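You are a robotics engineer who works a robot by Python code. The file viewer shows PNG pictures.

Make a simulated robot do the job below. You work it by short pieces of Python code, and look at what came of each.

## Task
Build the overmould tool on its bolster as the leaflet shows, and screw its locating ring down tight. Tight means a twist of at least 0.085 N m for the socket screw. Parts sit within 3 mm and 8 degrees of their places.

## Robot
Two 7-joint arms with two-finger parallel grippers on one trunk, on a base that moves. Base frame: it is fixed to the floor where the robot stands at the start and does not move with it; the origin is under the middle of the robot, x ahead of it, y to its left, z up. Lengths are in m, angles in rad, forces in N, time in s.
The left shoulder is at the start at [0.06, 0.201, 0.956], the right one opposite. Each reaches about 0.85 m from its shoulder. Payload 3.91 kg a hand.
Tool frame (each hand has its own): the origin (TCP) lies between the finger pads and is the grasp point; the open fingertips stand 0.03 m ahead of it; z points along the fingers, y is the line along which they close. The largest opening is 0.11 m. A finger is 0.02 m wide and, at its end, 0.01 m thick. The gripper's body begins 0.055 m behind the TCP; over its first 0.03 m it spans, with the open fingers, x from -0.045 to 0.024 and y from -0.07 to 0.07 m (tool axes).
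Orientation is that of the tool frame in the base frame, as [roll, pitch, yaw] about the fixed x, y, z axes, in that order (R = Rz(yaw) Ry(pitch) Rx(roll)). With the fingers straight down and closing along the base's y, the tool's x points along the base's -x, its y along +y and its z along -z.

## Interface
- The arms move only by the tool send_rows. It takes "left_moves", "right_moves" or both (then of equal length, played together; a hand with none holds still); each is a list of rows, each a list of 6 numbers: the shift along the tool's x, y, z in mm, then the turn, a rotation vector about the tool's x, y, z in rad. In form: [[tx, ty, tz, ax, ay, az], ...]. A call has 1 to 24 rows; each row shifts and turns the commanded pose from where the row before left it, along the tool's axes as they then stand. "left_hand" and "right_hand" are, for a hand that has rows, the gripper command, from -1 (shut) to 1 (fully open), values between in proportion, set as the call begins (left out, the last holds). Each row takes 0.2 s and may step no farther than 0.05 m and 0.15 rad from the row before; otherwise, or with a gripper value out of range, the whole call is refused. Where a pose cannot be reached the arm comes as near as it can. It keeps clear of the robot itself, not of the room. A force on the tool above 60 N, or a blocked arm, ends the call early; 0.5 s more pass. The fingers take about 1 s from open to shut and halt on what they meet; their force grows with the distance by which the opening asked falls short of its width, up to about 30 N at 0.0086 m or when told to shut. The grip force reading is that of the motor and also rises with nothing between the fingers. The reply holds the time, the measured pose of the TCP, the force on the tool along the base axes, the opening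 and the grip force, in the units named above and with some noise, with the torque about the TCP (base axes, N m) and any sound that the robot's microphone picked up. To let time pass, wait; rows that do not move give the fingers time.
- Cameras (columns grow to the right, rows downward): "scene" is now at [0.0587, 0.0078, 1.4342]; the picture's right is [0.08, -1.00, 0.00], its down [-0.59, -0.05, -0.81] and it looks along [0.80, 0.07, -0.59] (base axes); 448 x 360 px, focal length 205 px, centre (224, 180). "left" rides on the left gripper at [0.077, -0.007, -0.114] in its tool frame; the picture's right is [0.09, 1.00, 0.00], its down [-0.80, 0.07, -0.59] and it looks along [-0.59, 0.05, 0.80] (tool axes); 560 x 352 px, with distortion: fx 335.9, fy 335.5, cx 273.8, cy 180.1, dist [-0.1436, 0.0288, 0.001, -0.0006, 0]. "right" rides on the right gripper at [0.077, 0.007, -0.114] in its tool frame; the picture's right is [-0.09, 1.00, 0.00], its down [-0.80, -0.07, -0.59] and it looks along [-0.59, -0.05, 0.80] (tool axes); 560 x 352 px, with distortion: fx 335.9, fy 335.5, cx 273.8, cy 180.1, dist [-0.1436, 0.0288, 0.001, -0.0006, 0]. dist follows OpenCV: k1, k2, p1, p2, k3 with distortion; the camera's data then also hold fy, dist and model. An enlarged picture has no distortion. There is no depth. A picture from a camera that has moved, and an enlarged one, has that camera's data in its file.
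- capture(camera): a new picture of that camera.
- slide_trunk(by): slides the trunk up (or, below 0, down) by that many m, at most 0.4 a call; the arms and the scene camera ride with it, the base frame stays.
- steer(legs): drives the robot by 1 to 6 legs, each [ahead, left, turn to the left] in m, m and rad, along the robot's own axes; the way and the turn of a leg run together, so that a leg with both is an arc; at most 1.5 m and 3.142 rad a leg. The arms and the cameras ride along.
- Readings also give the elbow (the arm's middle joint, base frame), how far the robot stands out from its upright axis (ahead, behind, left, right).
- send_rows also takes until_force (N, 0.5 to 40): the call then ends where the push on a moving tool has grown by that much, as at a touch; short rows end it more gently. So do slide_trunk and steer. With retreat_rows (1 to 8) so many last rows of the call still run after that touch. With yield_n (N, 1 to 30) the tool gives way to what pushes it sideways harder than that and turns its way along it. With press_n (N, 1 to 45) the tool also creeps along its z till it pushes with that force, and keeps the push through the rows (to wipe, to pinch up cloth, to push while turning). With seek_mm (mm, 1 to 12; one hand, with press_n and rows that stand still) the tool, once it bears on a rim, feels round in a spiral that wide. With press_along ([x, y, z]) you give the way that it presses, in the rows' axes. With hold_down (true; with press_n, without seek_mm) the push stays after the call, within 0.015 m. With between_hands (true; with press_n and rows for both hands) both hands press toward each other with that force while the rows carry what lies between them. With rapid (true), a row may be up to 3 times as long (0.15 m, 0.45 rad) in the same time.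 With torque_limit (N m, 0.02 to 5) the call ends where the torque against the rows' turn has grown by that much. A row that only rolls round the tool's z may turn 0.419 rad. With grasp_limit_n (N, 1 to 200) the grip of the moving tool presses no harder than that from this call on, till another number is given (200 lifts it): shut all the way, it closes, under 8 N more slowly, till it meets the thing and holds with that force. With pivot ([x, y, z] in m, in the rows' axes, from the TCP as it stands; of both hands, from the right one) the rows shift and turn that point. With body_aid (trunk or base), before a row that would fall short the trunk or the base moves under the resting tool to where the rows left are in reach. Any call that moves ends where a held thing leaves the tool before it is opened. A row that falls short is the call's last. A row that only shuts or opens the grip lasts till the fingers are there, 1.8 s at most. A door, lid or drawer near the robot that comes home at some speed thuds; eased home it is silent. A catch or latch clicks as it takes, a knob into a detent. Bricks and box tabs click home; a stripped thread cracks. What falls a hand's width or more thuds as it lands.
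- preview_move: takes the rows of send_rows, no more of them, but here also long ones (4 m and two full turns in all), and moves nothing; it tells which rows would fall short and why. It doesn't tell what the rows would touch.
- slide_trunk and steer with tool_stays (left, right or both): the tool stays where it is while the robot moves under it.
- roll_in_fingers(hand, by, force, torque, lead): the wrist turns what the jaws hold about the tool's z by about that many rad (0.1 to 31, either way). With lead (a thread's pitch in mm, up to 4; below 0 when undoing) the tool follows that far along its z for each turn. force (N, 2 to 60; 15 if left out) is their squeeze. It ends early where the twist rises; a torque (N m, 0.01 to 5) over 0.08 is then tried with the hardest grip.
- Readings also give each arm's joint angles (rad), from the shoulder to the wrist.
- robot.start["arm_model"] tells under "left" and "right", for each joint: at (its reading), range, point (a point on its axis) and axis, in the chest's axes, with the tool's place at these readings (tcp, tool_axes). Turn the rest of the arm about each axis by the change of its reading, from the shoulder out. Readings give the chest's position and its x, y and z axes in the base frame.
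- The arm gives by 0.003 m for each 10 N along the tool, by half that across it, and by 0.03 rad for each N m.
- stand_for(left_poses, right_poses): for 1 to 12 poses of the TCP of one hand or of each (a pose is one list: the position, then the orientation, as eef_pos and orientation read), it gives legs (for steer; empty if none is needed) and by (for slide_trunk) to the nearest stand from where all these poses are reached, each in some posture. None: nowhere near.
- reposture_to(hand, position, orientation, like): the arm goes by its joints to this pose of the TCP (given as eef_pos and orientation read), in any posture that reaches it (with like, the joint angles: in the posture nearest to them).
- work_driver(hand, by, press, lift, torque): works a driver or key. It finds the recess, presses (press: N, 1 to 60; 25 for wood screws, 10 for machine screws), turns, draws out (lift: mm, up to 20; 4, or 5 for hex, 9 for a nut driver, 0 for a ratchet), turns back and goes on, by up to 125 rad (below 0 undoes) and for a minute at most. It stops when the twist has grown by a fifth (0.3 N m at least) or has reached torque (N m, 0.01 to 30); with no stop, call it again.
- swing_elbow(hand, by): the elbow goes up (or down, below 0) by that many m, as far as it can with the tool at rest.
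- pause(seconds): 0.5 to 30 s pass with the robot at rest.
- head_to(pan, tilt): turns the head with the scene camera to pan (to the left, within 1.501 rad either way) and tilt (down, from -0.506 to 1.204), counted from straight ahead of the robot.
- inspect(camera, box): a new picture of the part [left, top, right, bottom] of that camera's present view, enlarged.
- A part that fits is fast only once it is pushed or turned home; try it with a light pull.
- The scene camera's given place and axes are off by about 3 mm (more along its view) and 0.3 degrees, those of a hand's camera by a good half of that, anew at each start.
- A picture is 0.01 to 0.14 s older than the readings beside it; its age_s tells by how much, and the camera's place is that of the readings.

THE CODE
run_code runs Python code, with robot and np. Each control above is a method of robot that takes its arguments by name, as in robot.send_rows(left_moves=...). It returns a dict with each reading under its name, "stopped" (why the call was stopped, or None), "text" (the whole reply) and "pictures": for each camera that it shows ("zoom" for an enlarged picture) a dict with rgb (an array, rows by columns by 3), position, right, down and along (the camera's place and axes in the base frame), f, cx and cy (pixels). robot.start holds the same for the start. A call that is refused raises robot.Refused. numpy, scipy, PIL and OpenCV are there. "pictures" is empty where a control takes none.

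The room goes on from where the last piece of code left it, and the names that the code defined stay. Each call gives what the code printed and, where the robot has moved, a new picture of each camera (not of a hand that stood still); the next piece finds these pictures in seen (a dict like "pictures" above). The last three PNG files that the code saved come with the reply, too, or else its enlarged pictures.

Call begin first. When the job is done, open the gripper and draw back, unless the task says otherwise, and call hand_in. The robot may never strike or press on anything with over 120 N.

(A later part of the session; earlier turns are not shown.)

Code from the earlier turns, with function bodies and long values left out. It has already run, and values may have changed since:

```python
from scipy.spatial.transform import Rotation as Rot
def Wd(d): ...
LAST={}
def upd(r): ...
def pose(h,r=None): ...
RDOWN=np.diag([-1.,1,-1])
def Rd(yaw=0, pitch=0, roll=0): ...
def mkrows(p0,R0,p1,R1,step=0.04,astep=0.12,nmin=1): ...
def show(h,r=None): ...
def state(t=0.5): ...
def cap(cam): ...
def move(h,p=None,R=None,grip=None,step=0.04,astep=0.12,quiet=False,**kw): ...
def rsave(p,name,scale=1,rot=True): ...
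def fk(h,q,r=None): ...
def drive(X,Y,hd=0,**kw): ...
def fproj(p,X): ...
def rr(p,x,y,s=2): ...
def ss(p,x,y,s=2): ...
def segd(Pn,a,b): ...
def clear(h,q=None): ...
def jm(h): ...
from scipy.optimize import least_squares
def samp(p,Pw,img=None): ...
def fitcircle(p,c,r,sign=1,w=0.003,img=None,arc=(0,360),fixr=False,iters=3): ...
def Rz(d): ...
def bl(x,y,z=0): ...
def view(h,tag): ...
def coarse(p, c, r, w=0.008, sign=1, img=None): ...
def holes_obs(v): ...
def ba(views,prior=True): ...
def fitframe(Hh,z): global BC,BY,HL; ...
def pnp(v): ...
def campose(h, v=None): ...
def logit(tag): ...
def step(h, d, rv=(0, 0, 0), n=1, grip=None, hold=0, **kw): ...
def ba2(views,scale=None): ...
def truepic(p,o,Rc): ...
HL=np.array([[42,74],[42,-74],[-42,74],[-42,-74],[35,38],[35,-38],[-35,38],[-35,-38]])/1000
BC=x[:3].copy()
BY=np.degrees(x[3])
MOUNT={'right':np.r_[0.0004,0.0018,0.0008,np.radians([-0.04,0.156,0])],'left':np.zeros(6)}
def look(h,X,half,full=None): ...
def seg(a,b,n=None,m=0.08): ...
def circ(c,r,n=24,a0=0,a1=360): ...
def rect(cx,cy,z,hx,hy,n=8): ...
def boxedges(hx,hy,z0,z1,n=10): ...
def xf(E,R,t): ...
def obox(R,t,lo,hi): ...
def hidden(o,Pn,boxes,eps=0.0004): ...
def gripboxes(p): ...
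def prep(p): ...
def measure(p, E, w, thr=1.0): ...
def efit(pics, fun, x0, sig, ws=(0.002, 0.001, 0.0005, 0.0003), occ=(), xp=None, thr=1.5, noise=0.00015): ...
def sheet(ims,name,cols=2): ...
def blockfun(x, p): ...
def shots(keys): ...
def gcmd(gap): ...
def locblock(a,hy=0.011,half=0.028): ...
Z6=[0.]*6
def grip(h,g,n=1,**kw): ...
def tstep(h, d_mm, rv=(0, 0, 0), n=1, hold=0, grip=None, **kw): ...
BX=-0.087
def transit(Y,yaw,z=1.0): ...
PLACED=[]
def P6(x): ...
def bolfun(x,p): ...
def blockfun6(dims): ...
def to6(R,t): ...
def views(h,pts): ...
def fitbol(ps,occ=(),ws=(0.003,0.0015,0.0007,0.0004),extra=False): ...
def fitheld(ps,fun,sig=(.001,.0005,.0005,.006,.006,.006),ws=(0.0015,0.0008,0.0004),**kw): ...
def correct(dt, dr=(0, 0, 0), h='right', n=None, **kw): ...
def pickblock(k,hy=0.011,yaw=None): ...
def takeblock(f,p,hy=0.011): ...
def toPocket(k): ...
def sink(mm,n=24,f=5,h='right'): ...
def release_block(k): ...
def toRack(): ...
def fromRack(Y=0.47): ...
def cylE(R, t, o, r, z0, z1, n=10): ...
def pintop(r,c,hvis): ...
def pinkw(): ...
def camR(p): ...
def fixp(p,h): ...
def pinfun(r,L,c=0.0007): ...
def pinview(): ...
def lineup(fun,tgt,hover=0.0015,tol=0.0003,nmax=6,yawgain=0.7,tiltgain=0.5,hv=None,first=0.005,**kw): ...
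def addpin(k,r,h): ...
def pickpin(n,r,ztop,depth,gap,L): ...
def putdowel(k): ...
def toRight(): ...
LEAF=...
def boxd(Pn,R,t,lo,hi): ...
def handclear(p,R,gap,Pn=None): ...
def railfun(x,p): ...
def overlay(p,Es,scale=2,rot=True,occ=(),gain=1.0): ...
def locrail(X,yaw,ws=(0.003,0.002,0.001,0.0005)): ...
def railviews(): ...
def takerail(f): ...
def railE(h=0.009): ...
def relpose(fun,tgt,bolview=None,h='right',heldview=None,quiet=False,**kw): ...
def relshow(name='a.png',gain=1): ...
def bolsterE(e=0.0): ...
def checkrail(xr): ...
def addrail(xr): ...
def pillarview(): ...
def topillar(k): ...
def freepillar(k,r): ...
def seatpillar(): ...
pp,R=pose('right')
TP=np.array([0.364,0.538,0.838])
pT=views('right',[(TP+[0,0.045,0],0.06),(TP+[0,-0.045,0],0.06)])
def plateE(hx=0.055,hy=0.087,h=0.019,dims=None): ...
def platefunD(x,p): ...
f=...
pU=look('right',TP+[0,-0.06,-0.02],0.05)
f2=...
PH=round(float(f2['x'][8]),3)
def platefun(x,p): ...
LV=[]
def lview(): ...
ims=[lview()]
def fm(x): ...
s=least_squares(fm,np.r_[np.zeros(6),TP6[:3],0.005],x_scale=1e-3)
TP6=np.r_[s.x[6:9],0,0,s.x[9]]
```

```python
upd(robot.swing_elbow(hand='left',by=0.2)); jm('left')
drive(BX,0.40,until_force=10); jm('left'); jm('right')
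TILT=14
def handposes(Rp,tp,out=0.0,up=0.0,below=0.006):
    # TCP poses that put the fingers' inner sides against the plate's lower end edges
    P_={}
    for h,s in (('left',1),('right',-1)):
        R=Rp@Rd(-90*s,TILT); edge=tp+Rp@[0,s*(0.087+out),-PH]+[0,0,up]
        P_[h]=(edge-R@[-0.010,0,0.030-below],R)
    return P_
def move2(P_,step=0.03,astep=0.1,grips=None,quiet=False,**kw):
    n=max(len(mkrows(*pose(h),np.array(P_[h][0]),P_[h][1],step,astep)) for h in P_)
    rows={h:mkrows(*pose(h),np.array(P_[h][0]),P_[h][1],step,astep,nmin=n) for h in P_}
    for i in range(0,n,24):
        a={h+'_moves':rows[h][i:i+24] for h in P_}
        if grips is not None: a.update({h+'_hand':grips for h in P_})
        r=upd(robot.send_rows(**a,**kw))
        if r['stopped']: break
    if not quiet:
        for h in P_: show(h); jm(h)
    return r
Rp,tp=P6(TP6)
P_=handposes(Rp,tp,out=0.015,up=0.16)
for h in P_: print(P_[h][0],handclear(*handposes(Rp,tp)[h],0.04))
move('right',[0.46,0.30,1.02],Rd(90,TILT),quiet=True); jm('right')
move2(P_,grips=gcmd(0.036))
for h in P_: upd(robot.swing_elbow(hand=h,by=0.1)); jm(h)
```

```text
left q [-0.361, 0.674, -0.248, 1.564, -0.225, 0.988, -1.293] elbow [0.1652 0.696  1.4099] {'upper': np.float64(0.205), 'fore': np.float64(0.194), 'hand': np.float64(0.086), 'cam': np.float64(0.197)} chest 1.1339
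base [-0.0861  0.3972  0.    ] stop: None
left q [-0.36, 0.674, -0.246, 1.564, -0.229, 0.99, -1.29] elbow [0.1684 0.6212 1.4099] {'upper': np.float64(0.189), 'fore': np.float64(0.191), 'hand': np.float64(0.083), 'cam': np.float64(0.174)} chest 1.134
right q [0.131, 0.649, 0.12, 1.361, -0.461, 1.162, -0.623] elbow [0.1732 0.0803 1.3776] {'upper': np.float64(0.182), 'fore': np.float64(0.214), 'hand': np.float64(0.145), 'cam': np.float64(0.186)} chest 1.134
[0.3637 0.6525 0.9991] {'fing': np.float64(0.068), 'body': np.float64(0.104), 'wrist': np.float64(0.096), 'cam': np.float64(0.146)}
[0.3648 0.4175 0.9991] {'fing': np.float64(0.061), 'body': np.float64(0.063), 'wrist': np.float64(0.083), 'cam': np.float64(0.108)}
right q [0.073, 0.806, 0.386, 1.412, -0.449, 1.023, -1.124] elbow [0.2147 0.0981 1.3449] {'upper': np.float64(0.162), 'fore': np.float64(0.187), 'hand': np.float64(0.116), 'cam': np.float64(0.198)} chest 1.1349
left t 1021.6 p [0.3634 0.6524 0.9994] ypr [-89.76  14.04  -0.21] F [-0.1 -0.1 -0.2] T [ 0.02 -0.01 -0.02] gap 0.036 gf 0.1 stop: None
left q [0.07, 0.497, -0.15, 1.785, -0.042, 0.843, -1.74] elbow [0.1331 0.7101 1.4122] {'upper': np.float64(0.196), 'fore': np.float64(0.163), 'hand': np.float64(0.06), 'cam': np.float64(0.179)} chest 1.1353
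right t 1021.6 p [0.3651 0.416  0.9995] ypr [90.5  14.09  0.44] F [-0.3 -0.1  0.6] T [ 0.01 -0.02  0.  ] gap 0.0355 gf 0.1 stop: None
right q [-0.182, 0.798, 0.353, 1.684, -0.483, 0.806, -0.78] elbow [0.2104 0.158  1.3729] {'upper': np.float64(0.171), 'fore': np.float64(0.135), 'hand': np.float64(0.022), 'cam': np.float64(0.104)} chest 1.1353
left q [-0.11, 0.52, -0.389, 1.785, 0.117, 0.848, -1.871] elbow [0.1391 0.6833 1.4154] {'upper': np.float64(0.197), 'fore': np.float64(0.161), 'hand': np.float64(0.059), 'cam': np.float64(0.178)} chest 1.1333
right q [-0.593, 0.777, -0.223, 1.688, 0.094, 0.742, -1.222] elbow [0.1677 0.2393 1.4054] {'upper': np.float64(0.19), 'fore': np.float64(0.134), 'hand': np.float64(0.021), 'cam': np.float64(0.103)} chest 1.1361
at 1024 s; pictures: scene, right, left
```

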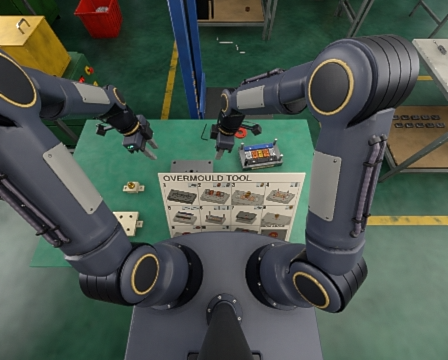

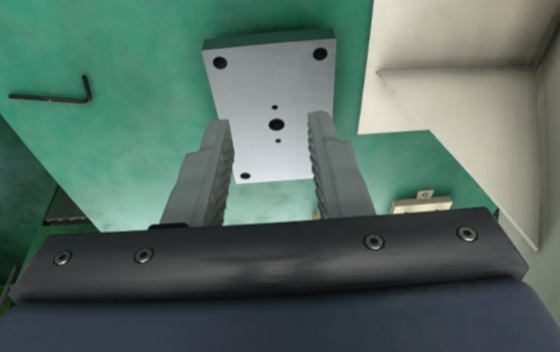

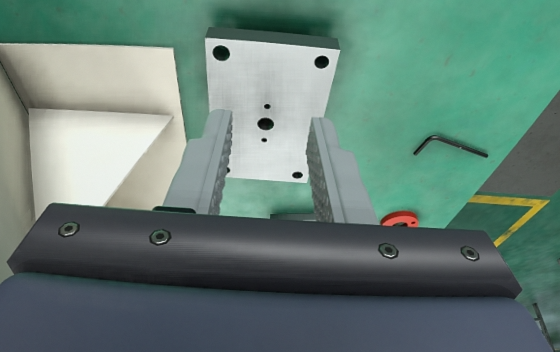

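```python
def clear(h,q=None):
    pts,R=fk(h,LAST[h+'_joint angles'] if q is None else q)
    d=dict(upper=segd(LEAF,pts[1],pts[3])-0.065,fore=segd(LEAF,pts[3],pts[5])-0.06); d.update(handclear(pts[7],R,LAST[h+'_finger_gap']))
    return {k:round(float(v),3) for k,v in d.items()}
move2(handposes(Rp,tp,out=0.012,up=0.05))
move2(handposes(Rp,tp,out=0.008,up=0.0),step=0.006,until_force=5)
def plateviews(h,Rp,tp):
    s=1 if h=='left' else -1
    return views(h,[(tp+Rp@[e*0.036,s*0.085,-0.012],0.03) for e in (1,-1)])
def fitplate(h,x0,sig=(.002,.002,.002,.004,.004,.006),ws=(0.002,0.001,0.0005)):
    ps=plateviews(h,*P6(x0)); f=efit(ps,platefun,x0,sig,ws=ws); f['ps']=ps; return f
state(); ims=[]; FP={}
for h in ('left','right'):
    f=FP[h]=fitplate(h,TP6); R,t=P6(f['x']); p=f['ps'][0]
    want=handposes(R,t,out=0.008)[h]
    print(h,(f['x']-TP6)*1000,f['n'],round(f['inl'],2),'pos err',(p['tp']-want[0])*1000,np.degrees(Rot.from_matrix(p['tR']@want[1].T).as_rotvec()))
    ims+=[overlay(q,[platefun(f['x'],q)],1.5) for q in f['ps']]
sheet(ims,'a.png')
```

```text
left t 1026.0 p [0.3655 0.6512 0.8864] ypr [-89.76  14.04  -0.21] F [-0.6 -0.   1.1] T [-0.02  0.01 -0.04] gap 0.036 gf 0.1 stop: None
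left q [0.04, 0.775, -0.311, 1.792, 0.209, 0.581, -2.004] elbow [0.2086 0.6942 1.3575] {'upper': 0.172, 'fore': 0.11, 'fing': 0.097, 'body': 0.088, 'wrist': 0.097, 'cam': 0.14} chest 1.1357
right t 1026.0 p [0.3671 0.4196 0.887 ] ypr [90.05 13.87 -0.09] F [-0.3  0.5  0.7] T [ 0.03  0.   -0.06] gap 0.0355 gf 0.1 stop: None
right q [-0.497, 1.023, -0.192, 1.691, 0.138, 0.478, -1.304] elbow [0.2219 0.2651 1.3505] {'upper': 0.159, 'fore': 0.072, 'fing': 0.085, 'body': 0.075, 'wrist': 0.084, 'cam': 0.1} chest 1.1357
left t 1028.4 p [0.3619 0.6455 0.84  ] ypr [-89.82  14.15   0.38] F [-0.3  0.5  0. ] T [-0.01 -0.    0.  ] gap 0.036 gf 0.0 stop: None
left q [0.108, 0.888, -0.257, 1.78, 0.223, 0.464, -2.039] elbow [0.2334 0.7017 1.3241] {'upper': 0.157, 'fore': 0.093, 'fing': 0.073, 'body': 0.104, 'wrist': 0.097, 'cam': 0.147} chest 1.1357
right t 1028.4 p [0.3632 0.4252 0.8405] ypr [90.05 13.87 -0.09] F [-0.  -1.   0.7] T [-0.02  0.02 -0.04] gap 0.0355 gf 0.0 stop: None
right q [-0.456, 1.141, -0.164, 1.663, 0.133, 0.382, -1.314] elbow [0.2486 0.2763 1.3162] {'upper': 0.139, 'fore': 0.053, 'fing': 0.063, 'body': 0.062, 'wrist': 0.081, 'cam': 0.108} chest 1.1357
left [ 0.0021 -0.3866  0.9788  0.4957  0.2123  0.3518] 26 1.0 pos err [-1.4461  0.0695  0.8842] [-0.1511 -0.24   -0.0856]
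right [ 0.0006 -0.1182  0.1418 -0.1499 -0.1218  0.3242] 26 1.0 pos err [-1.8244  0.403   0.5215] [-0.1811 -0.0754 -0.2073]
at 1029 s; pictures: scene, right, left, a.png
```

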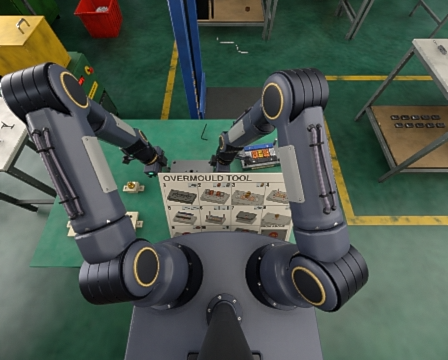

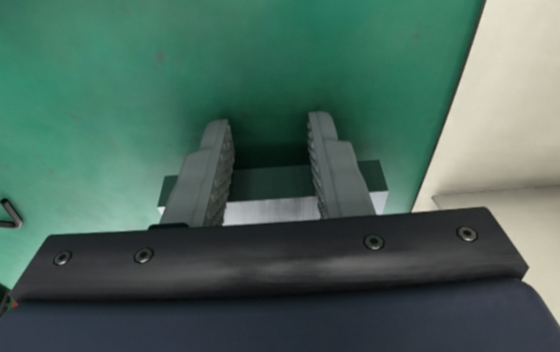

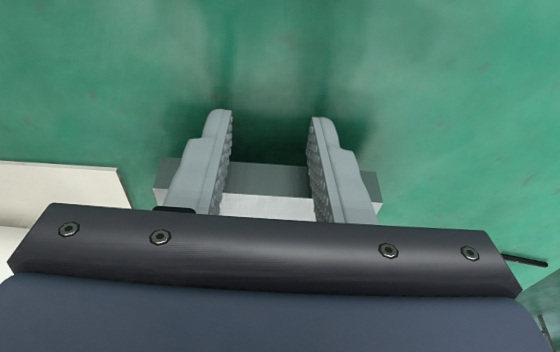

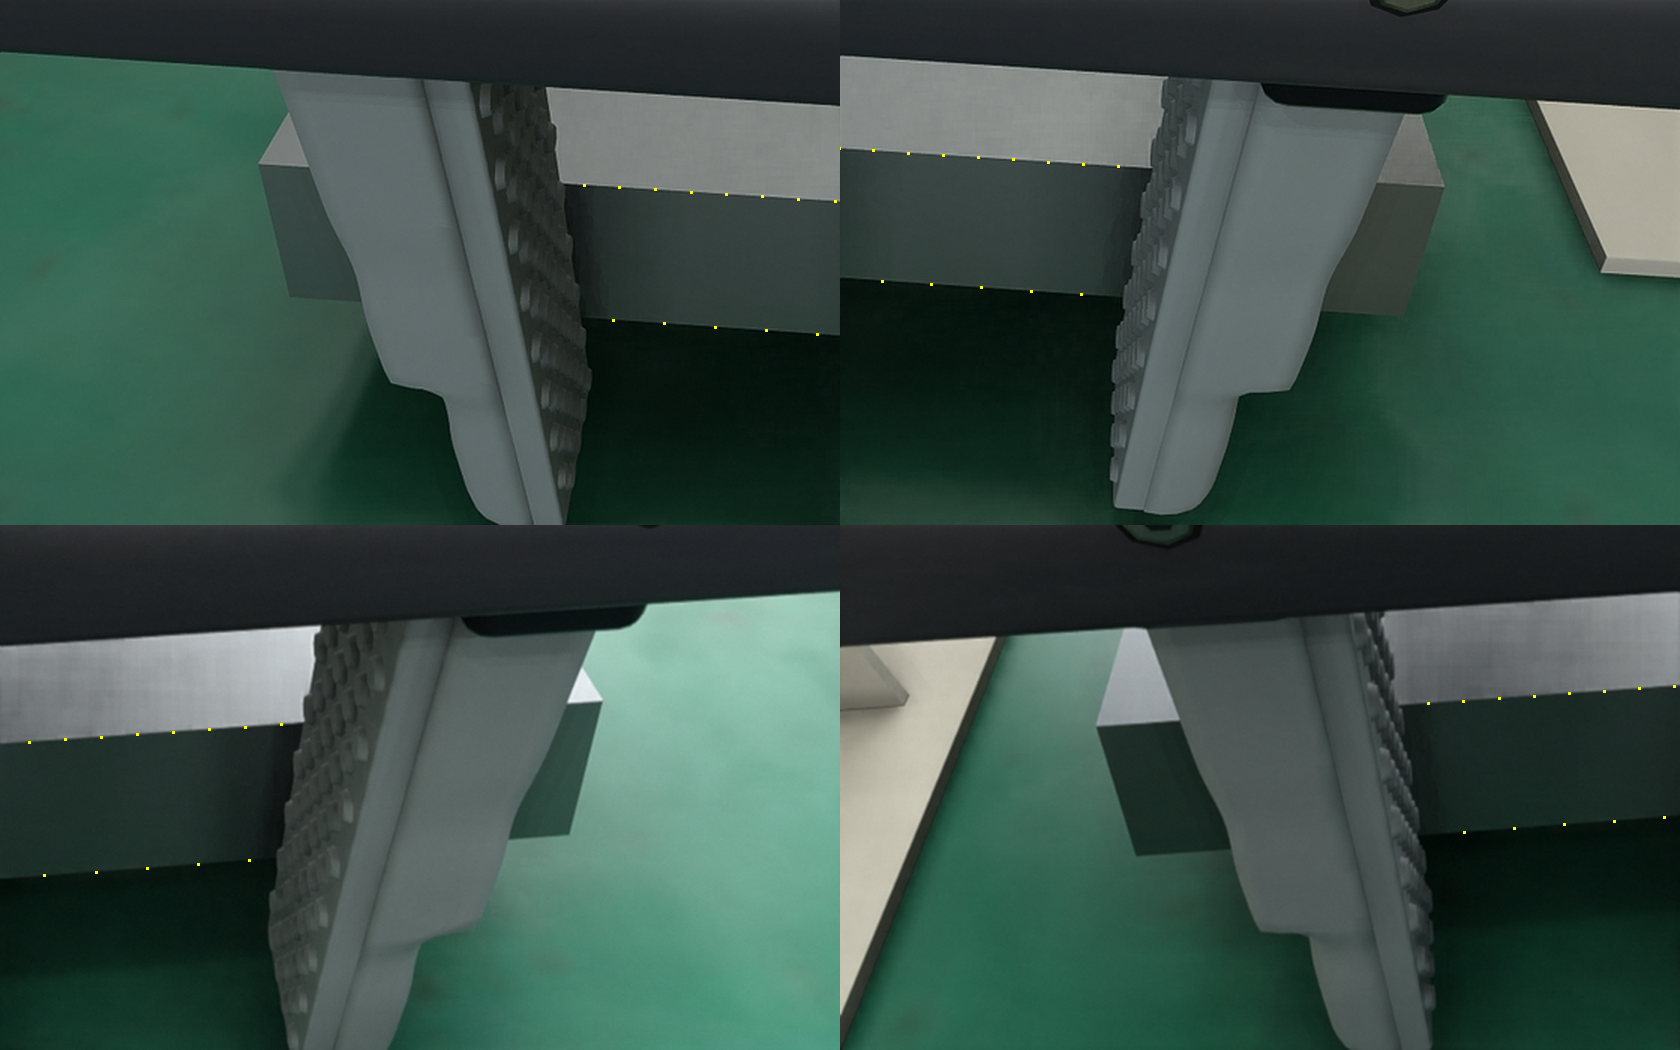

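```python
def gripboxes(p):
    if 'tR' not in p: return []
    R,t,g=p['tR'],p['tp'],p['gap']/2
    B=[obox(R,t,[-0.045,-0.075,-0.09],[0.0245,0.075,-0.0545])]
    for s in (1,-1):
        for (th,z0,z1) in [(0.0105,0.0,0.031),(0.0155,-0.056,0.013)]:
            y=sorted([s*(g-0.0002),s*(g+th)]); B.append(obox(R,t,[-0.011,y[0],z0],[0.011,y[1],z1]))
    return B
def platefun(x,p):
    R,t=P6(x)
    E=np.vstack([plateE(0.055,0.087,PH,[-0.0001,-0.0003,-0.00025,0]),rect(0,0,0,0.055,0.087,61),rect(0,0,-PH,0.055,0.087,61)]+[seg((a*0.055,b*0.087,0),(a*0.055,b*0.087,-PH),14) for a in (1,-1) for b in (1,-1)])
    return xf(E,R,t),[obox(R,t,[-0.055,-0.087,-PH],[0.055,0.087,0])]
def step2(d,rv=None,n=1,hold=0,**kw):
    a={}
    for h in ('left','right'):
        p0,R0=pose(h); rvh=np.zeros(3) if rv is None else np.array(rv[h] if isinstance(rv,dict) else rv,float)
        a[h+'_moves']=mkrows(p0,R0,p0+np.array(d[h] if isinstance(d,dict) else d,float),Rot.from_rotvec(rvh,degrees=True).as_matrix()@R0,nmin=n)+[Z6]*hold
    return upd(robot.send_rows(**a,**kw))
def both():
    for h in ('left','right'): show(h)
D={}
for h in ('left','right'):
    f=fitplate(h,TP6); R,t=P6(f['x']); p=f['ps'][0]; want=handposes(R,t,out=0.0015)[h]; D[h]=want[0]-p['tp']
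    print(h,(f['x']-TP6)*1000,f['sd']*1000,f['n'],round(f['inl'],2),D[h]*1000)
step2(D,n=8,hold=2); both()
F0={h:Wd(state(1.5)[h+'_force']) for h in D}; print(F0)
r=step2([0,0,0],n=8,press_n=8,between_hands=True); both()
ims=[]
for h in ('left','right'):
    f=fitplate(h,TP6); print(h,(f['x']-TP6)*1000,f['n'],round(f['inl'],2)); ims+=[overlay(q,[platefun(f['x'],q)],1.5) for q in f['ps']]
sheet(ims,'a.png')
```

```text
left [ 0.4029 -0.3243  1.0539  0.186   0.5595  0.4192] [0.2559 0.1342 0.2874 2.8302 3.13   4.2139] 136 1.0 [ 1.8722 -6.5069 -0.8444]
right [-0.1133 -0.0203  0.0192 -0.6966 -0.0962  0.3305] [0.2416 0.1299 0.2861 2.828  3.094  4.0228] 138 1.0 [ 1.6793  6.1953 -0.5882]
left t 1031.0 p [0.3645 0.638  0.8408] ypr [-89.82  14.15   0.26] F [ 0.2 -1.2  0. ] T [ 0.01 -0.04  0.01] gap 0.036 gf 0.1 stop: None
right t 1031.0 p [0.3654 0.4305 0.8393] ypr [90.05 13.87 -0.09] F [ 0.4 -0.2 -0.1] T [ 0.03  0.01 -0.02] gap 0.0355 gf 0.1 stop: None
{'left': array([-0.0631, -0.5797, -0.3   ]), 'right': array([-0.338 ,  0.3818,  0.8   ])}
left t 1035.8 p [0.3644 0.6381 0.8397] ypr [-89.87  13.46   0.32] F [0.4 8.6 0. ] T [0.17 0.03 0.01] gap 0.0359 gf 0.1 stop: None
right t 1035.8 p [0.3661 0.4333 0.8377] ypr [90.27 13.35 -0.03] F [ 0.3 -7.4  0.6] T [-0.15  0.04  0.1 ] gap 0.0355 gf 0.0 stop: None
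left [ 0.3554 -0.4572  0.4936  0.8147  0.1726 -0.6363] 143 1.0
right [ 0.8318 -0.6532 -0.327  -0.505  -0.0937  0.8496] 146 1.0
at 1036 s; pictures: scene, right, left, a.png
```

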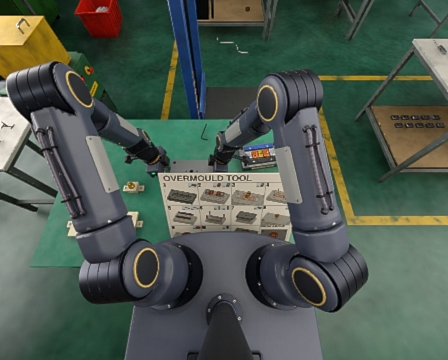

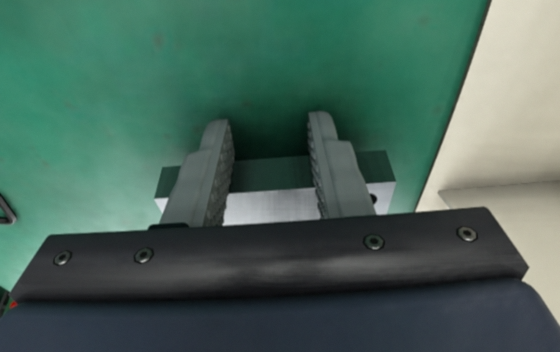

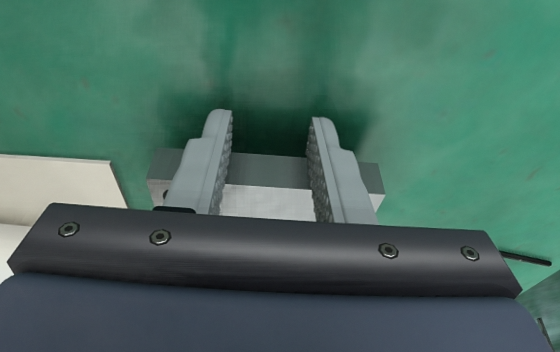

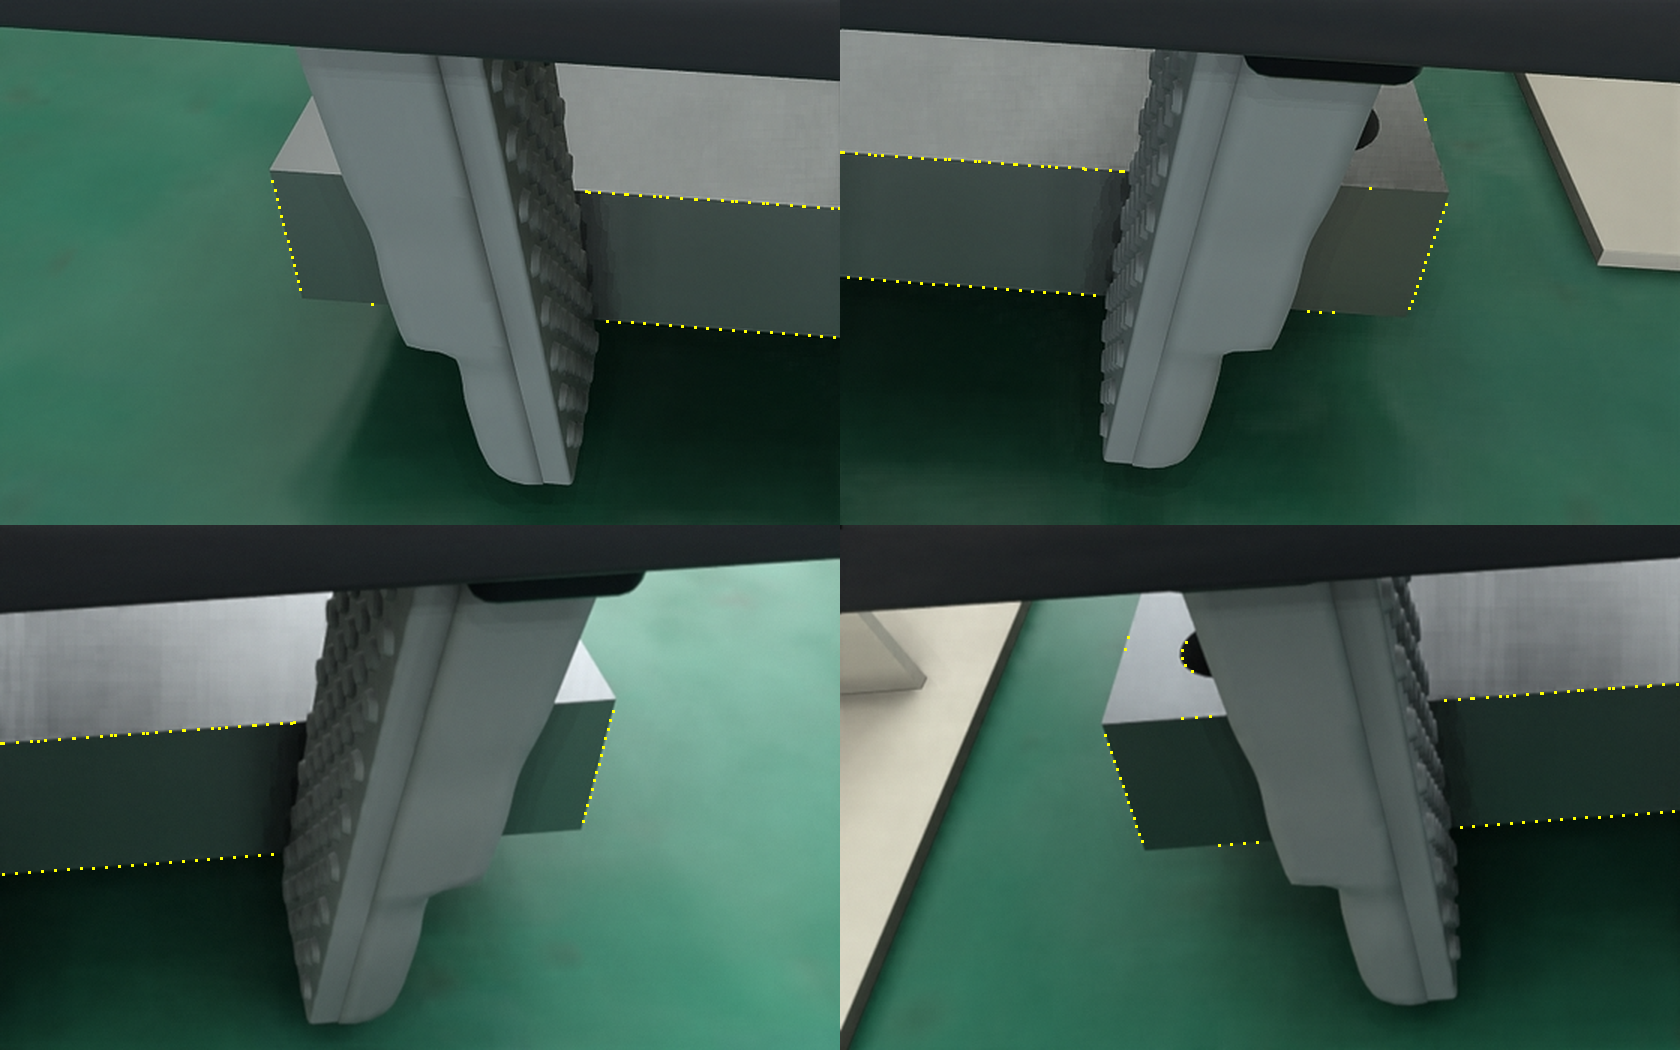

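```python
HP={}
def heldplate(first=False,quiet=False):
    out={}
    for h,s in (('left',1),('right',-1)):
        pp,R=pose(h)
        x0=TP6 if first else to6(R@HP[h][0],pp+R@HP[h][1])
        f=fitplate(h,x0,sig=(.002,.002,.002,.008,.008,.008)); Rq,t=P6(f['x']); p=f['ps'][0]
        HP[h]=(p['tR'].T@Rq,p['tR'].T@(t-p['tp'])); out[h]=f
        e=p['tR'].T@(t+Rq@[0,s*0.087,-PH]-p['tp'])
        if not quiet: print(h,'edge in tool',np.round(e*1000,2),'end at',t+Rq@[0,s*0.087,-PH],'tilt',np.round(np.degrees(f['x'][3:]),2),round(f['inl'],2),'F',np.round(Wd(LAST[h+'_force']),1),'T',np.round(Wd(LAST[h+'_ft_torque']),2))
    return out
state(); heldplate(True)
r=step2([0,0,0],n=10,press_n=30,between_hands=True); state(); heldplate(); print(r['stopped'])
for i in range(2):
    r=step2([0,0,0.003],n=4,hold=2,press_n=30,between_hands=True); state(); heldplate(); print(r['stopped'])
```

```text
left edge in tool [-10.49   0.22  24.3 ] end at [0.3643 0.6216 0.8188] tilt [0.05 0.03 0.2 ] 1.0 F [-0.3  8.2  0.2] T [ 0.23 -0.03  0.  ]
right edge in tool [-9.91  0.19 23.35] end at [0.3655 0.4474 0.8179] tilt [-0.03 -0.    0.32] 1.0 F [-1.2 -9.4  1. ] T [-0.13  0.01  0.09]
left edge in tool [-10.39   0.18  24.33] end at [0.364  0.6222 0.8188] tilt [ 0.29 -0.    0.34] 1.0 F [-1.3 30.  -0.6] T [ 0.62  0.09 -0.23]
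right edge in tool [-9.81  0.2  23.26] end at [0.3658 0.4478 0.8175] tilt [-0.24  0.05  0.24] 1.0 F [ -1.2 -29.4   4.9] T [-0.56  0.04  0.22]
None
left edge in tool [-10.41   0.2   24.31] end at [0.3641 0.622  0.8179] tilt [ 0.12 -0.02  0.31] 1.0 F [-1.8 30.6 -8.1] T [ 0.83 -0.   -0.26]
right edge in tool [-9.81  0.2  23.24] end at [0.3662 0.4474 0.8176] tilt [-0.03 -0.05  0.2 ] 1.0 F [  2.1 -29.8  -3.2] T [-0.66 -0.01  0.22]
None
left edge in tool [-10.4    0.2   24.31] end at [0.3647 0.6216 0.8193] tilt [0.45 0.02 0.25] 1.0 F [ -0.4  30.1 -11.9] T [ 0.82 -0.03 -0.29]
right edge in tool [-9.81  0.2  23.28] end at [0.3652 0.4465 0.8173] tilt [0.33 0.04 0.23] 1.0 F [ -0.1 -30.4  -9.9] T [-0.8  -0.12  0.17]
None
at 1043 s; pictures: scene, 1443_zoom.png, 1445_zoom.png, 1446_zoom.png
```

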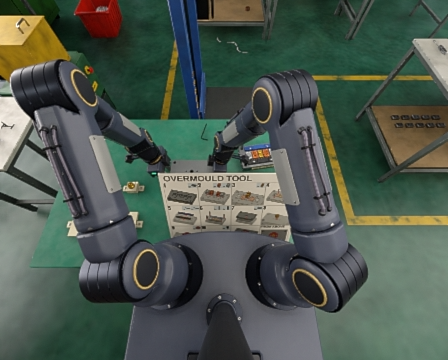

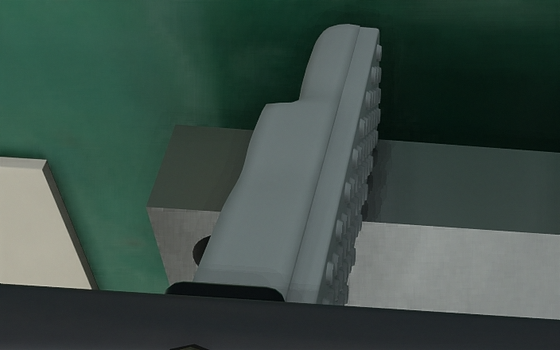

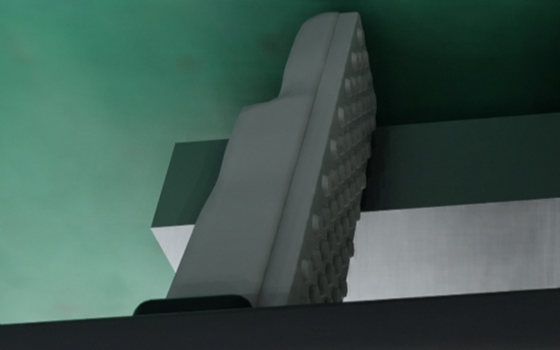

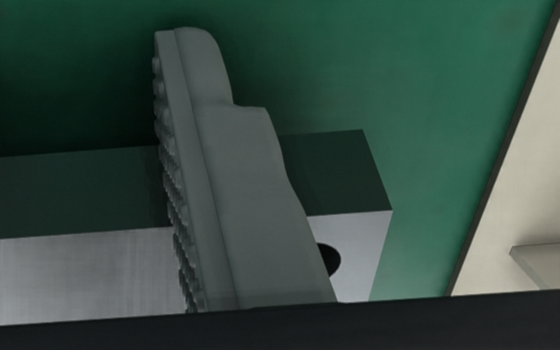

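```python
SQ=38
r=step2([0,0,0.006],n=8,hold=2,press_n=SQ,between_hands=True); state(); heldplate(); print(r['stopped'])
state(6); heldplate()
r=step2([0,0,0.001],n=1,hold=2); state(); heldplate(); print(r['stopped'])
jm('left'); jm('right')
```

```text
left edge in tool [-10.29   0.18  24.37] end at [0.3645 0.6219 0.8246] tilt [1.6  0.24 0.09] 0.78 F [ -1.4  37.5 -13.3] T [ 1.05  0.02 -0.35]
right edge in tool [-9.77  0.23 23.3 ] end at [0.3652 0.4475 0.8193] tilt [ 1.11  0.2  -0.03] 1.0 F [  0.7 -38.2 -14.9] T [-1.03 -0.07  0.22]
None
left edge in tool [-10.18   0.18  24.43] end at [0.3646 0.6218 0.8245] tilt [1.78 0.29 0.13] 0.7 F [ -0.5  37.3 -12.8] T [ 1.    0.08 -0.32]
right edge in tool [-9.81  0.22 23.29] end at [0.3643 0.4466 0.822 ] tilt [ 0.96  0.22 -0.02] 1.0 F [  0.3 -38.3 -14.2] T [-1.   -0.04  0.2 ]
left edge in tool [-10.29   0.19  24.4 ] end at [0.3643 0.6212 0.8244] tilt [1.45 0.26 0.02] 0.8 F [ -0.5  37.7 -13.6] T [ 1.03  0.03 -0.35]
right edge in tool [-9.79  0.21 23.27] end at [0.3635 0.4472 0.8211] tilt [ 1.06  0.23 -0.07] 1.0 F [  1.  -38.7 -13.8] T [-1.05 -0.04  0.2 ]
None
left q [0.019, 0.881, -0.305, 1.803, 0.199, 0.447, -1.958] elbow [0.2317 0.6806 1.3349] {'upper': 0.156, 'fore': 0.083, 'fing': 0.07, 'body': 0.097, 'wrist': 0.088, 'cam': 0.134} chest 1.1343
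right q [-0.531, 1.157, -0.211, 1.628, 0.12, 0.438, -1.244] elbow [0.2354 0.2992 1.3158] {'upper': 0.141, 'fore': 0.055, 'fing': 0.063, 'body': 0.066, 'wrist': 0.083, 'cam': 0.111} chest 1.1343
at 1053 s; pictures: scene, right, left, 1467_zoom.png, 1469_zoom.png, 1470_zoom.png
```

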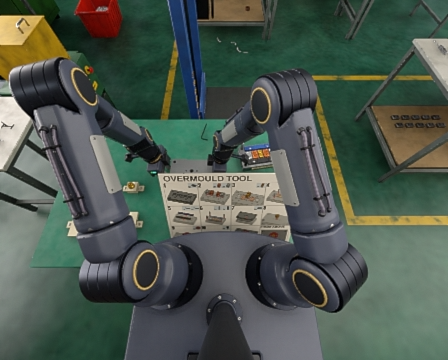

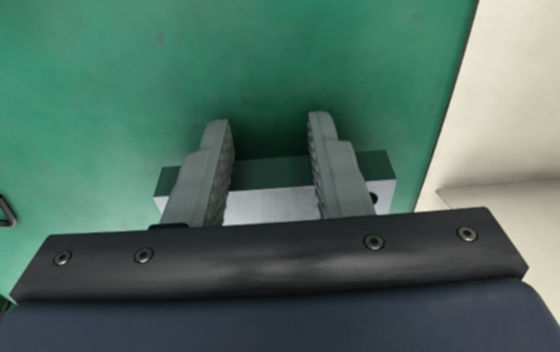

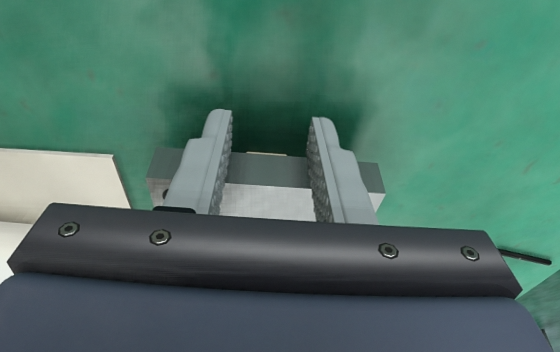

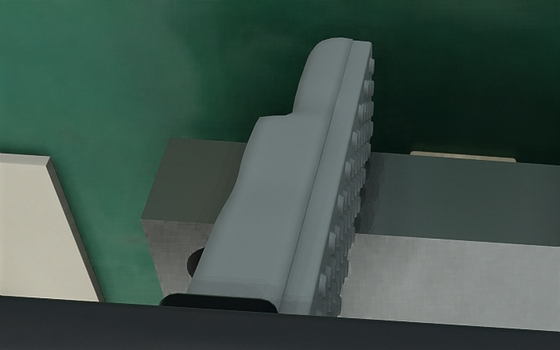

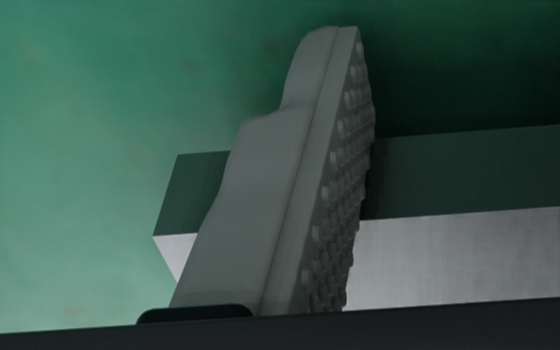

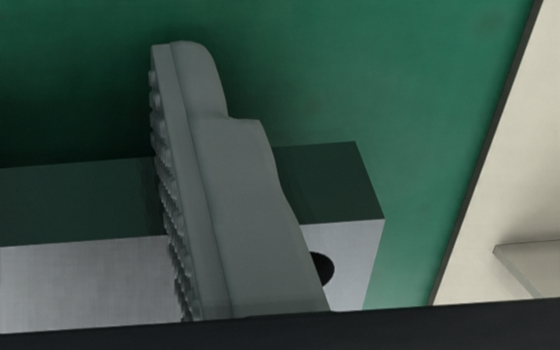

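```python
RC={'left':Rd(-89.82,14.15)@Rot.from_euler('x',0).as_matrix(),'right':Rd(90.05,13.87)}
def Rypr(y,p,r): return Rot.from_euler('ZYX',[y,-p,r],degrees=True).as_matrix()@RDOWN
RC={'left':Rypr(-89.8,14.1,0.2),'right':Rypr(90.05,13.87,-0.09)}
def carry(d,rv=(0,0,0),n=None,extra=None,hold=1,squeeze=True,speed=0.005):
    d=np.array(d,float); dR=Rot.from_rotvec(rv,degrees=True).as_matrix()
    Pl,Pr=pose('left')[0],pose('right')[0]; c=(Pl+Pr)/2-[0,0,0.01]; u=(Pl-Pr)/np.linalg.norm(Pl-Pr)
    n=n or int(np.clip(np.ceil(max(np.linalg.norm(d)/speed,np.linalg.norm(rv)/0.4)),1,23)); a={}
    for h,s in (('left',1),('right',-1)):
        p0=pose(h)[0]-s*0.007*u; p1=c+dR@(p0-c)+d+(np.array(extra[h]) if extra else 0)
        a[h+'_moves']=mkrows(p0,RC[h],p1,dR@RC[h],nmin=n)+[Z6]*hold; RC[h]=dR@RC[h]
    kw=dict(press_n=SQ,between_hands=True) if squeeze else {}
    r=upd(robot.send_rows(**a,**kw))
    if r['stopped']: print('STOP',r['stopped'])
    return r
def ends(fs):
    E={h:P6(fs[h]['x'])[1]+P6(fs[h]['x'])[0]@[0,s*0.087,-PH] for h,s in (('left',1),('right',-1))}
    v=E['left']-E['right']; c=(E['left']+E['right'])/2
    print('centre',c,'yaw',round(np.degrees(np.arctan2(-v[0],v[1])),2),'dz',round(v[2]*1000,1),'len',round(np.linalg.norm(v)*1000,1)); return c,v
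carry([0,0,0.006],extra={'left':[0,0,-0.0017],'right':[0,0,0.0017]}); state(); c,v=ends(heldplate())
carry([0.005,0,0.02],squeeze=False); state(); c,v=ends(heldplate())
```

```text
left edge in tool [-10.33   0.19  24.45] end at [0.364  0.6209 0.8284] tilt [-0.04  0.24  0.2 ] 0.97 F [ -0.3  37.4 -14.3] T [ 1.02  0.07 -0.32]
right edge in tool [-9.84  0.17 23.2 ] end at [0.3648 0.4472 0.8303] tilt [-0.1   0.24  0.17] 1.0 F [  1.2 -38.3 -13.7] T [-0.95 -0.04  0.21]
centre [0.3644 0.5341 0.8293] yaw 0.27 dz -1.8 len 173.7
left edge in tool [-10.31   0.22  24.42] end at [0.369  0.6216 0.8494] tilt [0.04 0.27 0.03] 1.0 F [ -1.3  39.  -14.4] T [ 1.13  0.01 -0.42]
right edge in tool [-9.82  0.19 23.27] end at [0.3689 0.4467 0.8502] tilt [-0.07  0.33 -0.04] 1.0 F [  0.8 -39.5 -14.3] T [-1.   -0.07  0.13]
centre [0.369  0.5341 0.8498] yaw -0.05 dz -0.8 len 174.8
at 1056 s; pictures: scene, right, left, 1484_zoom.png, 1486_zoom.png, 1487_zoom.png
```

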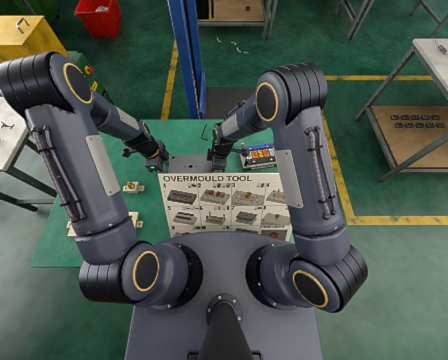

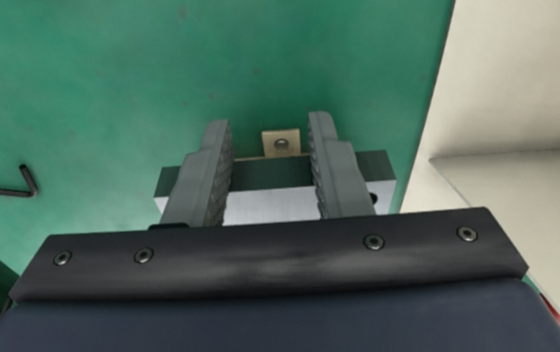

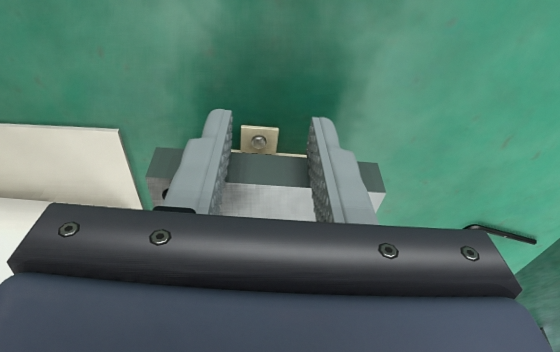

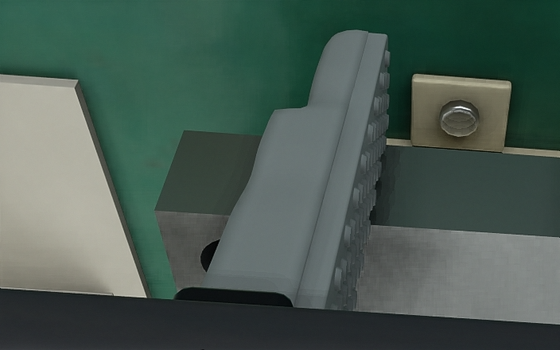

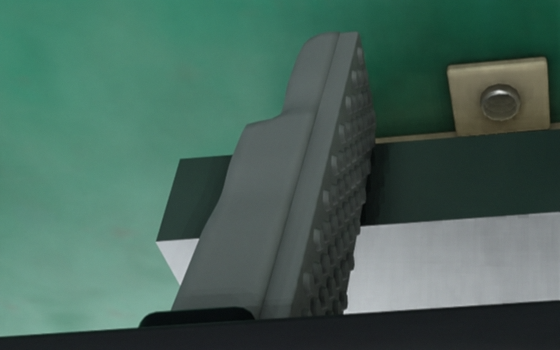

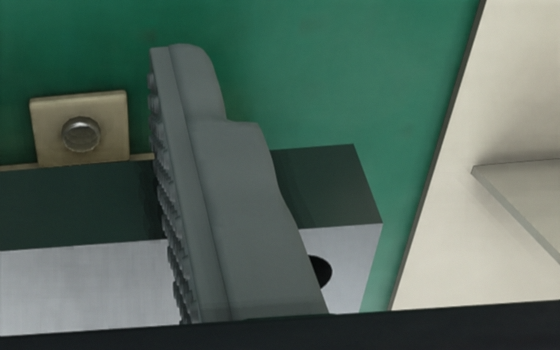

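```python
carry([0.03,0,0.048]); state(); c,v=ends(heldplate())
goal=np.r_[BC[:2],0.897]
for i in range(4):
    assert c[2]>0.892
    yaw=np.degrees(np.arctan2(-v[0],v[1])); d=(goal-c)/(4-i)
    if i==0: d[0]=(goal-c)[0]*0.7
    r=carry(d,[0,0,(BY-yaw)/(4-i)],extra={'left':[0,0,-v[2]*0.3],'right':[0,0,v[2]*0.3]}); state(); c,v=ends(heldplate())
    cl={h:clear(h) for h in RC}; print({h:min(cl[h].values()) for h in cl},LAST['chest position'][2])
    if r['stopped'] or min(min(x.values()) for x in cl.values())<0.03: break
jm('left'); jm('right')
```

```text
left edge in tool [-10.39   0.22  24.39] end at [0.3985 0.6206 0.8969] tilt [-0.3   0.43  0.08] 1.0 F [ -0.1  37.3 -14.2] T [ 1.07  0.   -0.3 ]
right edge in tool [-9.85  0.17 23.23] end at [0.3994 0.4479 0.897 ] tilt [0.05 0.45 0.26] 1.0 F [  0.4 -37.  -14.6] T [-1.   -0.02  0.24]
centre [0.3989 0.5343 0.897 ] yaw 0.31 dz -0.1 len 172.8
left edge in tool [-10.39   0.21  24.48] end at [0.4329 0.5488 0.8958] tilt [-0.93  0.47  2.92] 1.0 F [ -2.2  38.6 -14.6] T [ 1.08  0.01 -0.07]
right edge in tool [-9.29 -0.15 22.47] end at [0.4429 0.3745 0.8984] tilt [0.06 0.22 2.79] 0.97 F [  1.7 -37.3 -13.3] T [-0.97 -0.03  0.25]
centre [0.4379 0.4617 0.8971] yaw 3.28 dz -2.6 len 174.5
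{'left': 0.129, 'right': 0.137} 1.1341
left edge in tool [-10.41   0.18  24.6 ] end at [0.4365 0.4756 0.8946] tilt [-1.1   0.8   4.75] 1.0 F [ -1.7  37.6 -14.2] T [ 1.04  0.14 -0.05]
right edge in tool [-9.93  0.3  23.62] end at [0.4506 0.3015 0.8981] tilt [-0.62  0.59  4.41] 1.0 F [  1.6 -38.6 -13. ] T [-0.96 -0.11  0.33]
centre [0.4435 0.3886 0.8964] yaw 4.62 dz -3.5 len 174.7
{'left': 0.131, 'right': 0.143} 1.1351
left edge in tool [-9.28  0.34 24.01] end at [0.4379 0.4029 0.8952] tilt [0.79 1.02 7.67] 0.84 F [ -3.9  37.4 -14.4] T [ 1.06  0.15 -0.13]
right edge in tool [-9.82  0.31 23.77] end at [0.459  0.2296 0.898 ] tilt [-1.07  0.63  6.81] 0.92 F [  4.  -36.8 -13.5] T [-0.99 -0.09  0.35]
centre [0.4485 0.3163 0.8966] yaw 6.96 dz -2.7 len 174.6
{'left': 0.128, 'right': 0.145} 1.1351
left edge in tool [-10.29   0.14  24.81] end at [0.4394 0.3275 0.8946] tilt [-0.16  0.85  9.66] 0.98 F [ -5.7  38.  -15.6] T [ 1.05  0.19 -0.03]
right edge in tool [-9.48  0.31 24.02] end at [0.469  0.156  0.8963] tilt [-2.35  0.5   9.18] 0.62 F [  5.  -36.6 -13.2] T [-0.97 -0.14  0.32]
centre [0.4542 0.2417 0.8955] yaw 9.79 dz -1.8 len 174.0
{'left': 0.125, 'right': 0.147} 1.1357
left q [-0.618, 1.131, -0.333, 1.356, 0.208, 0.735, -1.1] elbow [0.2212 0.4831 1.3303] {'upper': 0.153, 'fore': 0.125, 'fing': 0.159, 'body': 0.13, 'wrist': 0.143, 'cam': 0.149} chest 1.1357
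right q [0.094, 0.895, -0.141, 1.34, -0.07, 0.904, -1.868] elbow [0.2323 0.1012 1.3237] {'upper': 0.147, 'fore': 0.155, 'fing': 0.192, 'body': 0.167, 'wrist': 0.185, 'cam': 0.215} chest 1.1357
at 1076 s; pictures: scene, right, left, 1525_zoom.png, 1527_zoom.png, 1528_zoom.png
```

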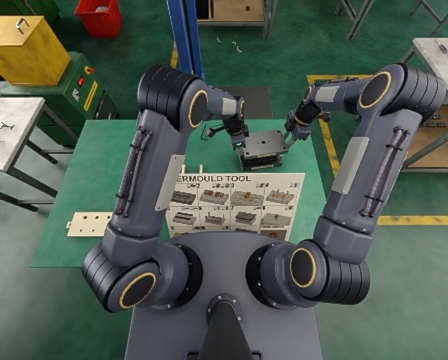

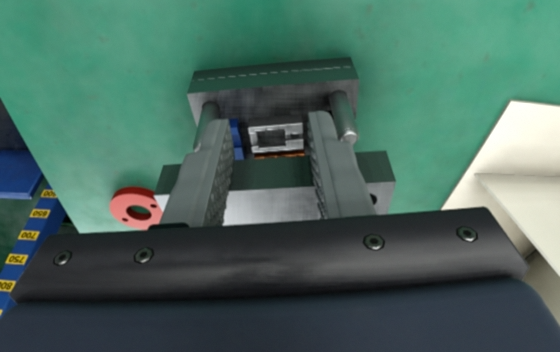

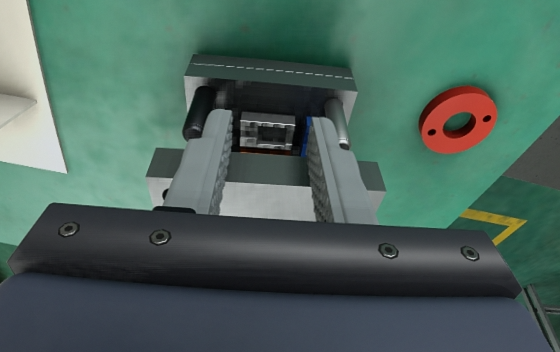

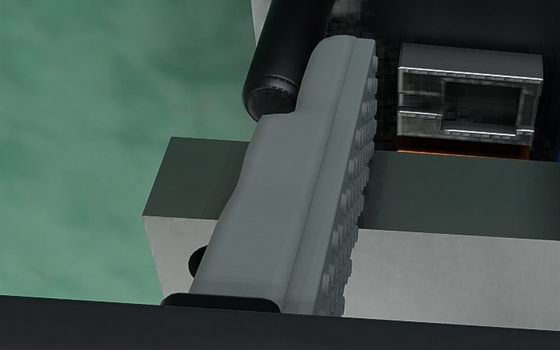

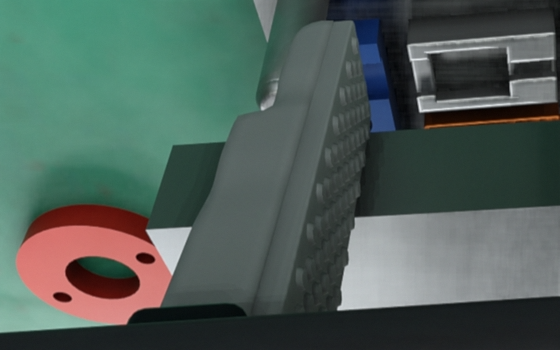

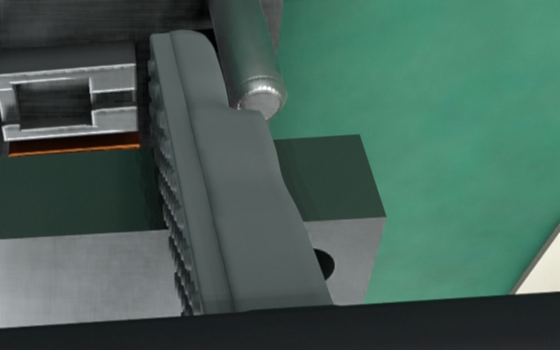

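```python
EDGE={'left':np.array([-10.35,0.2,24.5])/1000,'right':np.array([-9.83,0.2,23.4])/1000}
def endfun(s):
    def fun(x,p):
        R,t=P6(x); return platefun(to6(R,t-R@[0,s*0.087,-PH]),p)
    return fun
def bolendfun(s):
    def fun(x,p):
        R,t=P6(x); t0=t-R@[0,s*0.087,0]
        E=[rect(0,0,0,0.055,0.087,50)]+[seg((a*0.055,s*0.087,0),(a*0.055,s*0.087,-0.029),14) for a in (1,-1)]
        own=[obox(R,t0,[-0.055,-0.087,-0.03],[0.055,0.087,0])]
        for k in range(4):
            r=0.007 if k==2 else 0.006; c=np.r_[HL[k],0]
            own.append(obox(R,t0,c-[r*.7,r*.7,0],c+[r*.7,r*.7,0.04]))
            if HL[k][1]*s>0:
                S_,a=cylE(R,t0+R@c,p['position'],r,0.002,0.036,14); S_[:,:3]+=c; E+=[S_,circ(c,r,8,a-50,a+50)]
        return xf(np.vstack(E),R,t0),own+[obox(R,t0,lo,hi) for lo,hi in PLACED[:5]]
    return fun
ER={}
def endrel(show_=True):
    state(); out={}; ims=[]
    Pl,Pr=pose('left')[0],pose('right')[0]; v=Pl-Pr
    for h,s in (('left',1),('right',-1)):
        pp,R=pose(h); f=cap(h)
        Rq=Rz(BY); e=pp+R@EDGE[h]
        ps=[look(h,e+Rq@[a*0.036,0,0.008],0.03,f) for a in (1,-1)]; pb=[look(h,bl(a*0.03,s*0.085,0.0),0.038,f) for a in (1,-1)]
        p=ps[0]; e=p['tp']+p['tR']@EDGE[h]
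        fh=efit(ps,endfun(s),np.r_[e,ER.get('roll',0),ER.get('pitch',0.01),np.radians(BY)],[.0003,.0003,.0004,.004,.01,.01],ws=(0.001,0.0005,0.0003))
        occ=endfun(s)(fh['x'],p)[1]
        fb=efit(pb,bolendfun(s),np.r_[bl(0,s*0.087),0,0,np.radians(BY)],[.002,.002,.001,.002,.002,.003],ws=(0.002,0.001,0.0005),occ=occ)
        Rb,tb=P6(fb['x']); Rh,th=P6(fh['x']); t=Rb.T@(th-tb); r=to6(Rb.T@Rh,t)[3:]; out[h]=(t,r)
        print(h,'off',np.round(t*1000,2),'deg',np.round(np.degrees(r),2),'| edge',np.round(p['tR'].T@(th-p['tp'])*1000,2),round(fh['inl'],2),'| bol',np.round((tb-bl(0,s*0.087))*1000,1),fb['n'],round(fb['inl'],2),'F',np.round(Rz(BY).T@Wd(LAST[h+'_force']),1))
        ims+=[overlay(q,[bolendfun(s)(fb['x'],q),endfun(s)(fh['x'],q)],1.4,occ=occ,gain=1.4) for q in pb]
    ER['roll']=(out['left'][0][2]-out['right'][0][2])/0.174; ER['pitch']=(out['left'][1][1]+out['right'][1][1])/2
    ER['c']=(out['left'][0]+out['right'][0])/2; ER['yaw']=-(out['left'][0][0]-out['right'][0][0])/0.174
    print('=> centre',np.round(ER['c']*1000,2),'roll,pitch,yaw',np.round(np.degrees([ER['roll'],ER['pitch'],ER['yaw']]),2))
    if show_: sheet(ims,'a.png')
    return out
ER['roll']=-0.012
o=endrel()
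```

```text
left off [ 0.02 -0.95 64.66] deg [-0.56  1.03  0.18] | edge [-10.3    0.22  24.67] 0.99 | bol [-0.3 -0.3 -0.8] 172 0.96 F [  1.2  38.  -14.6]
right off [ 0.7  -1.11 66.99] deg [-0.71  1.1   0.04] | edge [-9.77  0.23 23.78] 0.9 | bol [ 0.4  0.1 -1.2] 179 0.94 F [ -0.6 -38.3 -13.9]
=> centre [ 0.36 -1.03 65.83] roll,pitch,yaw [-0.77  1.07  0.22]
at 1076 s; pictures: scene, a.png
```

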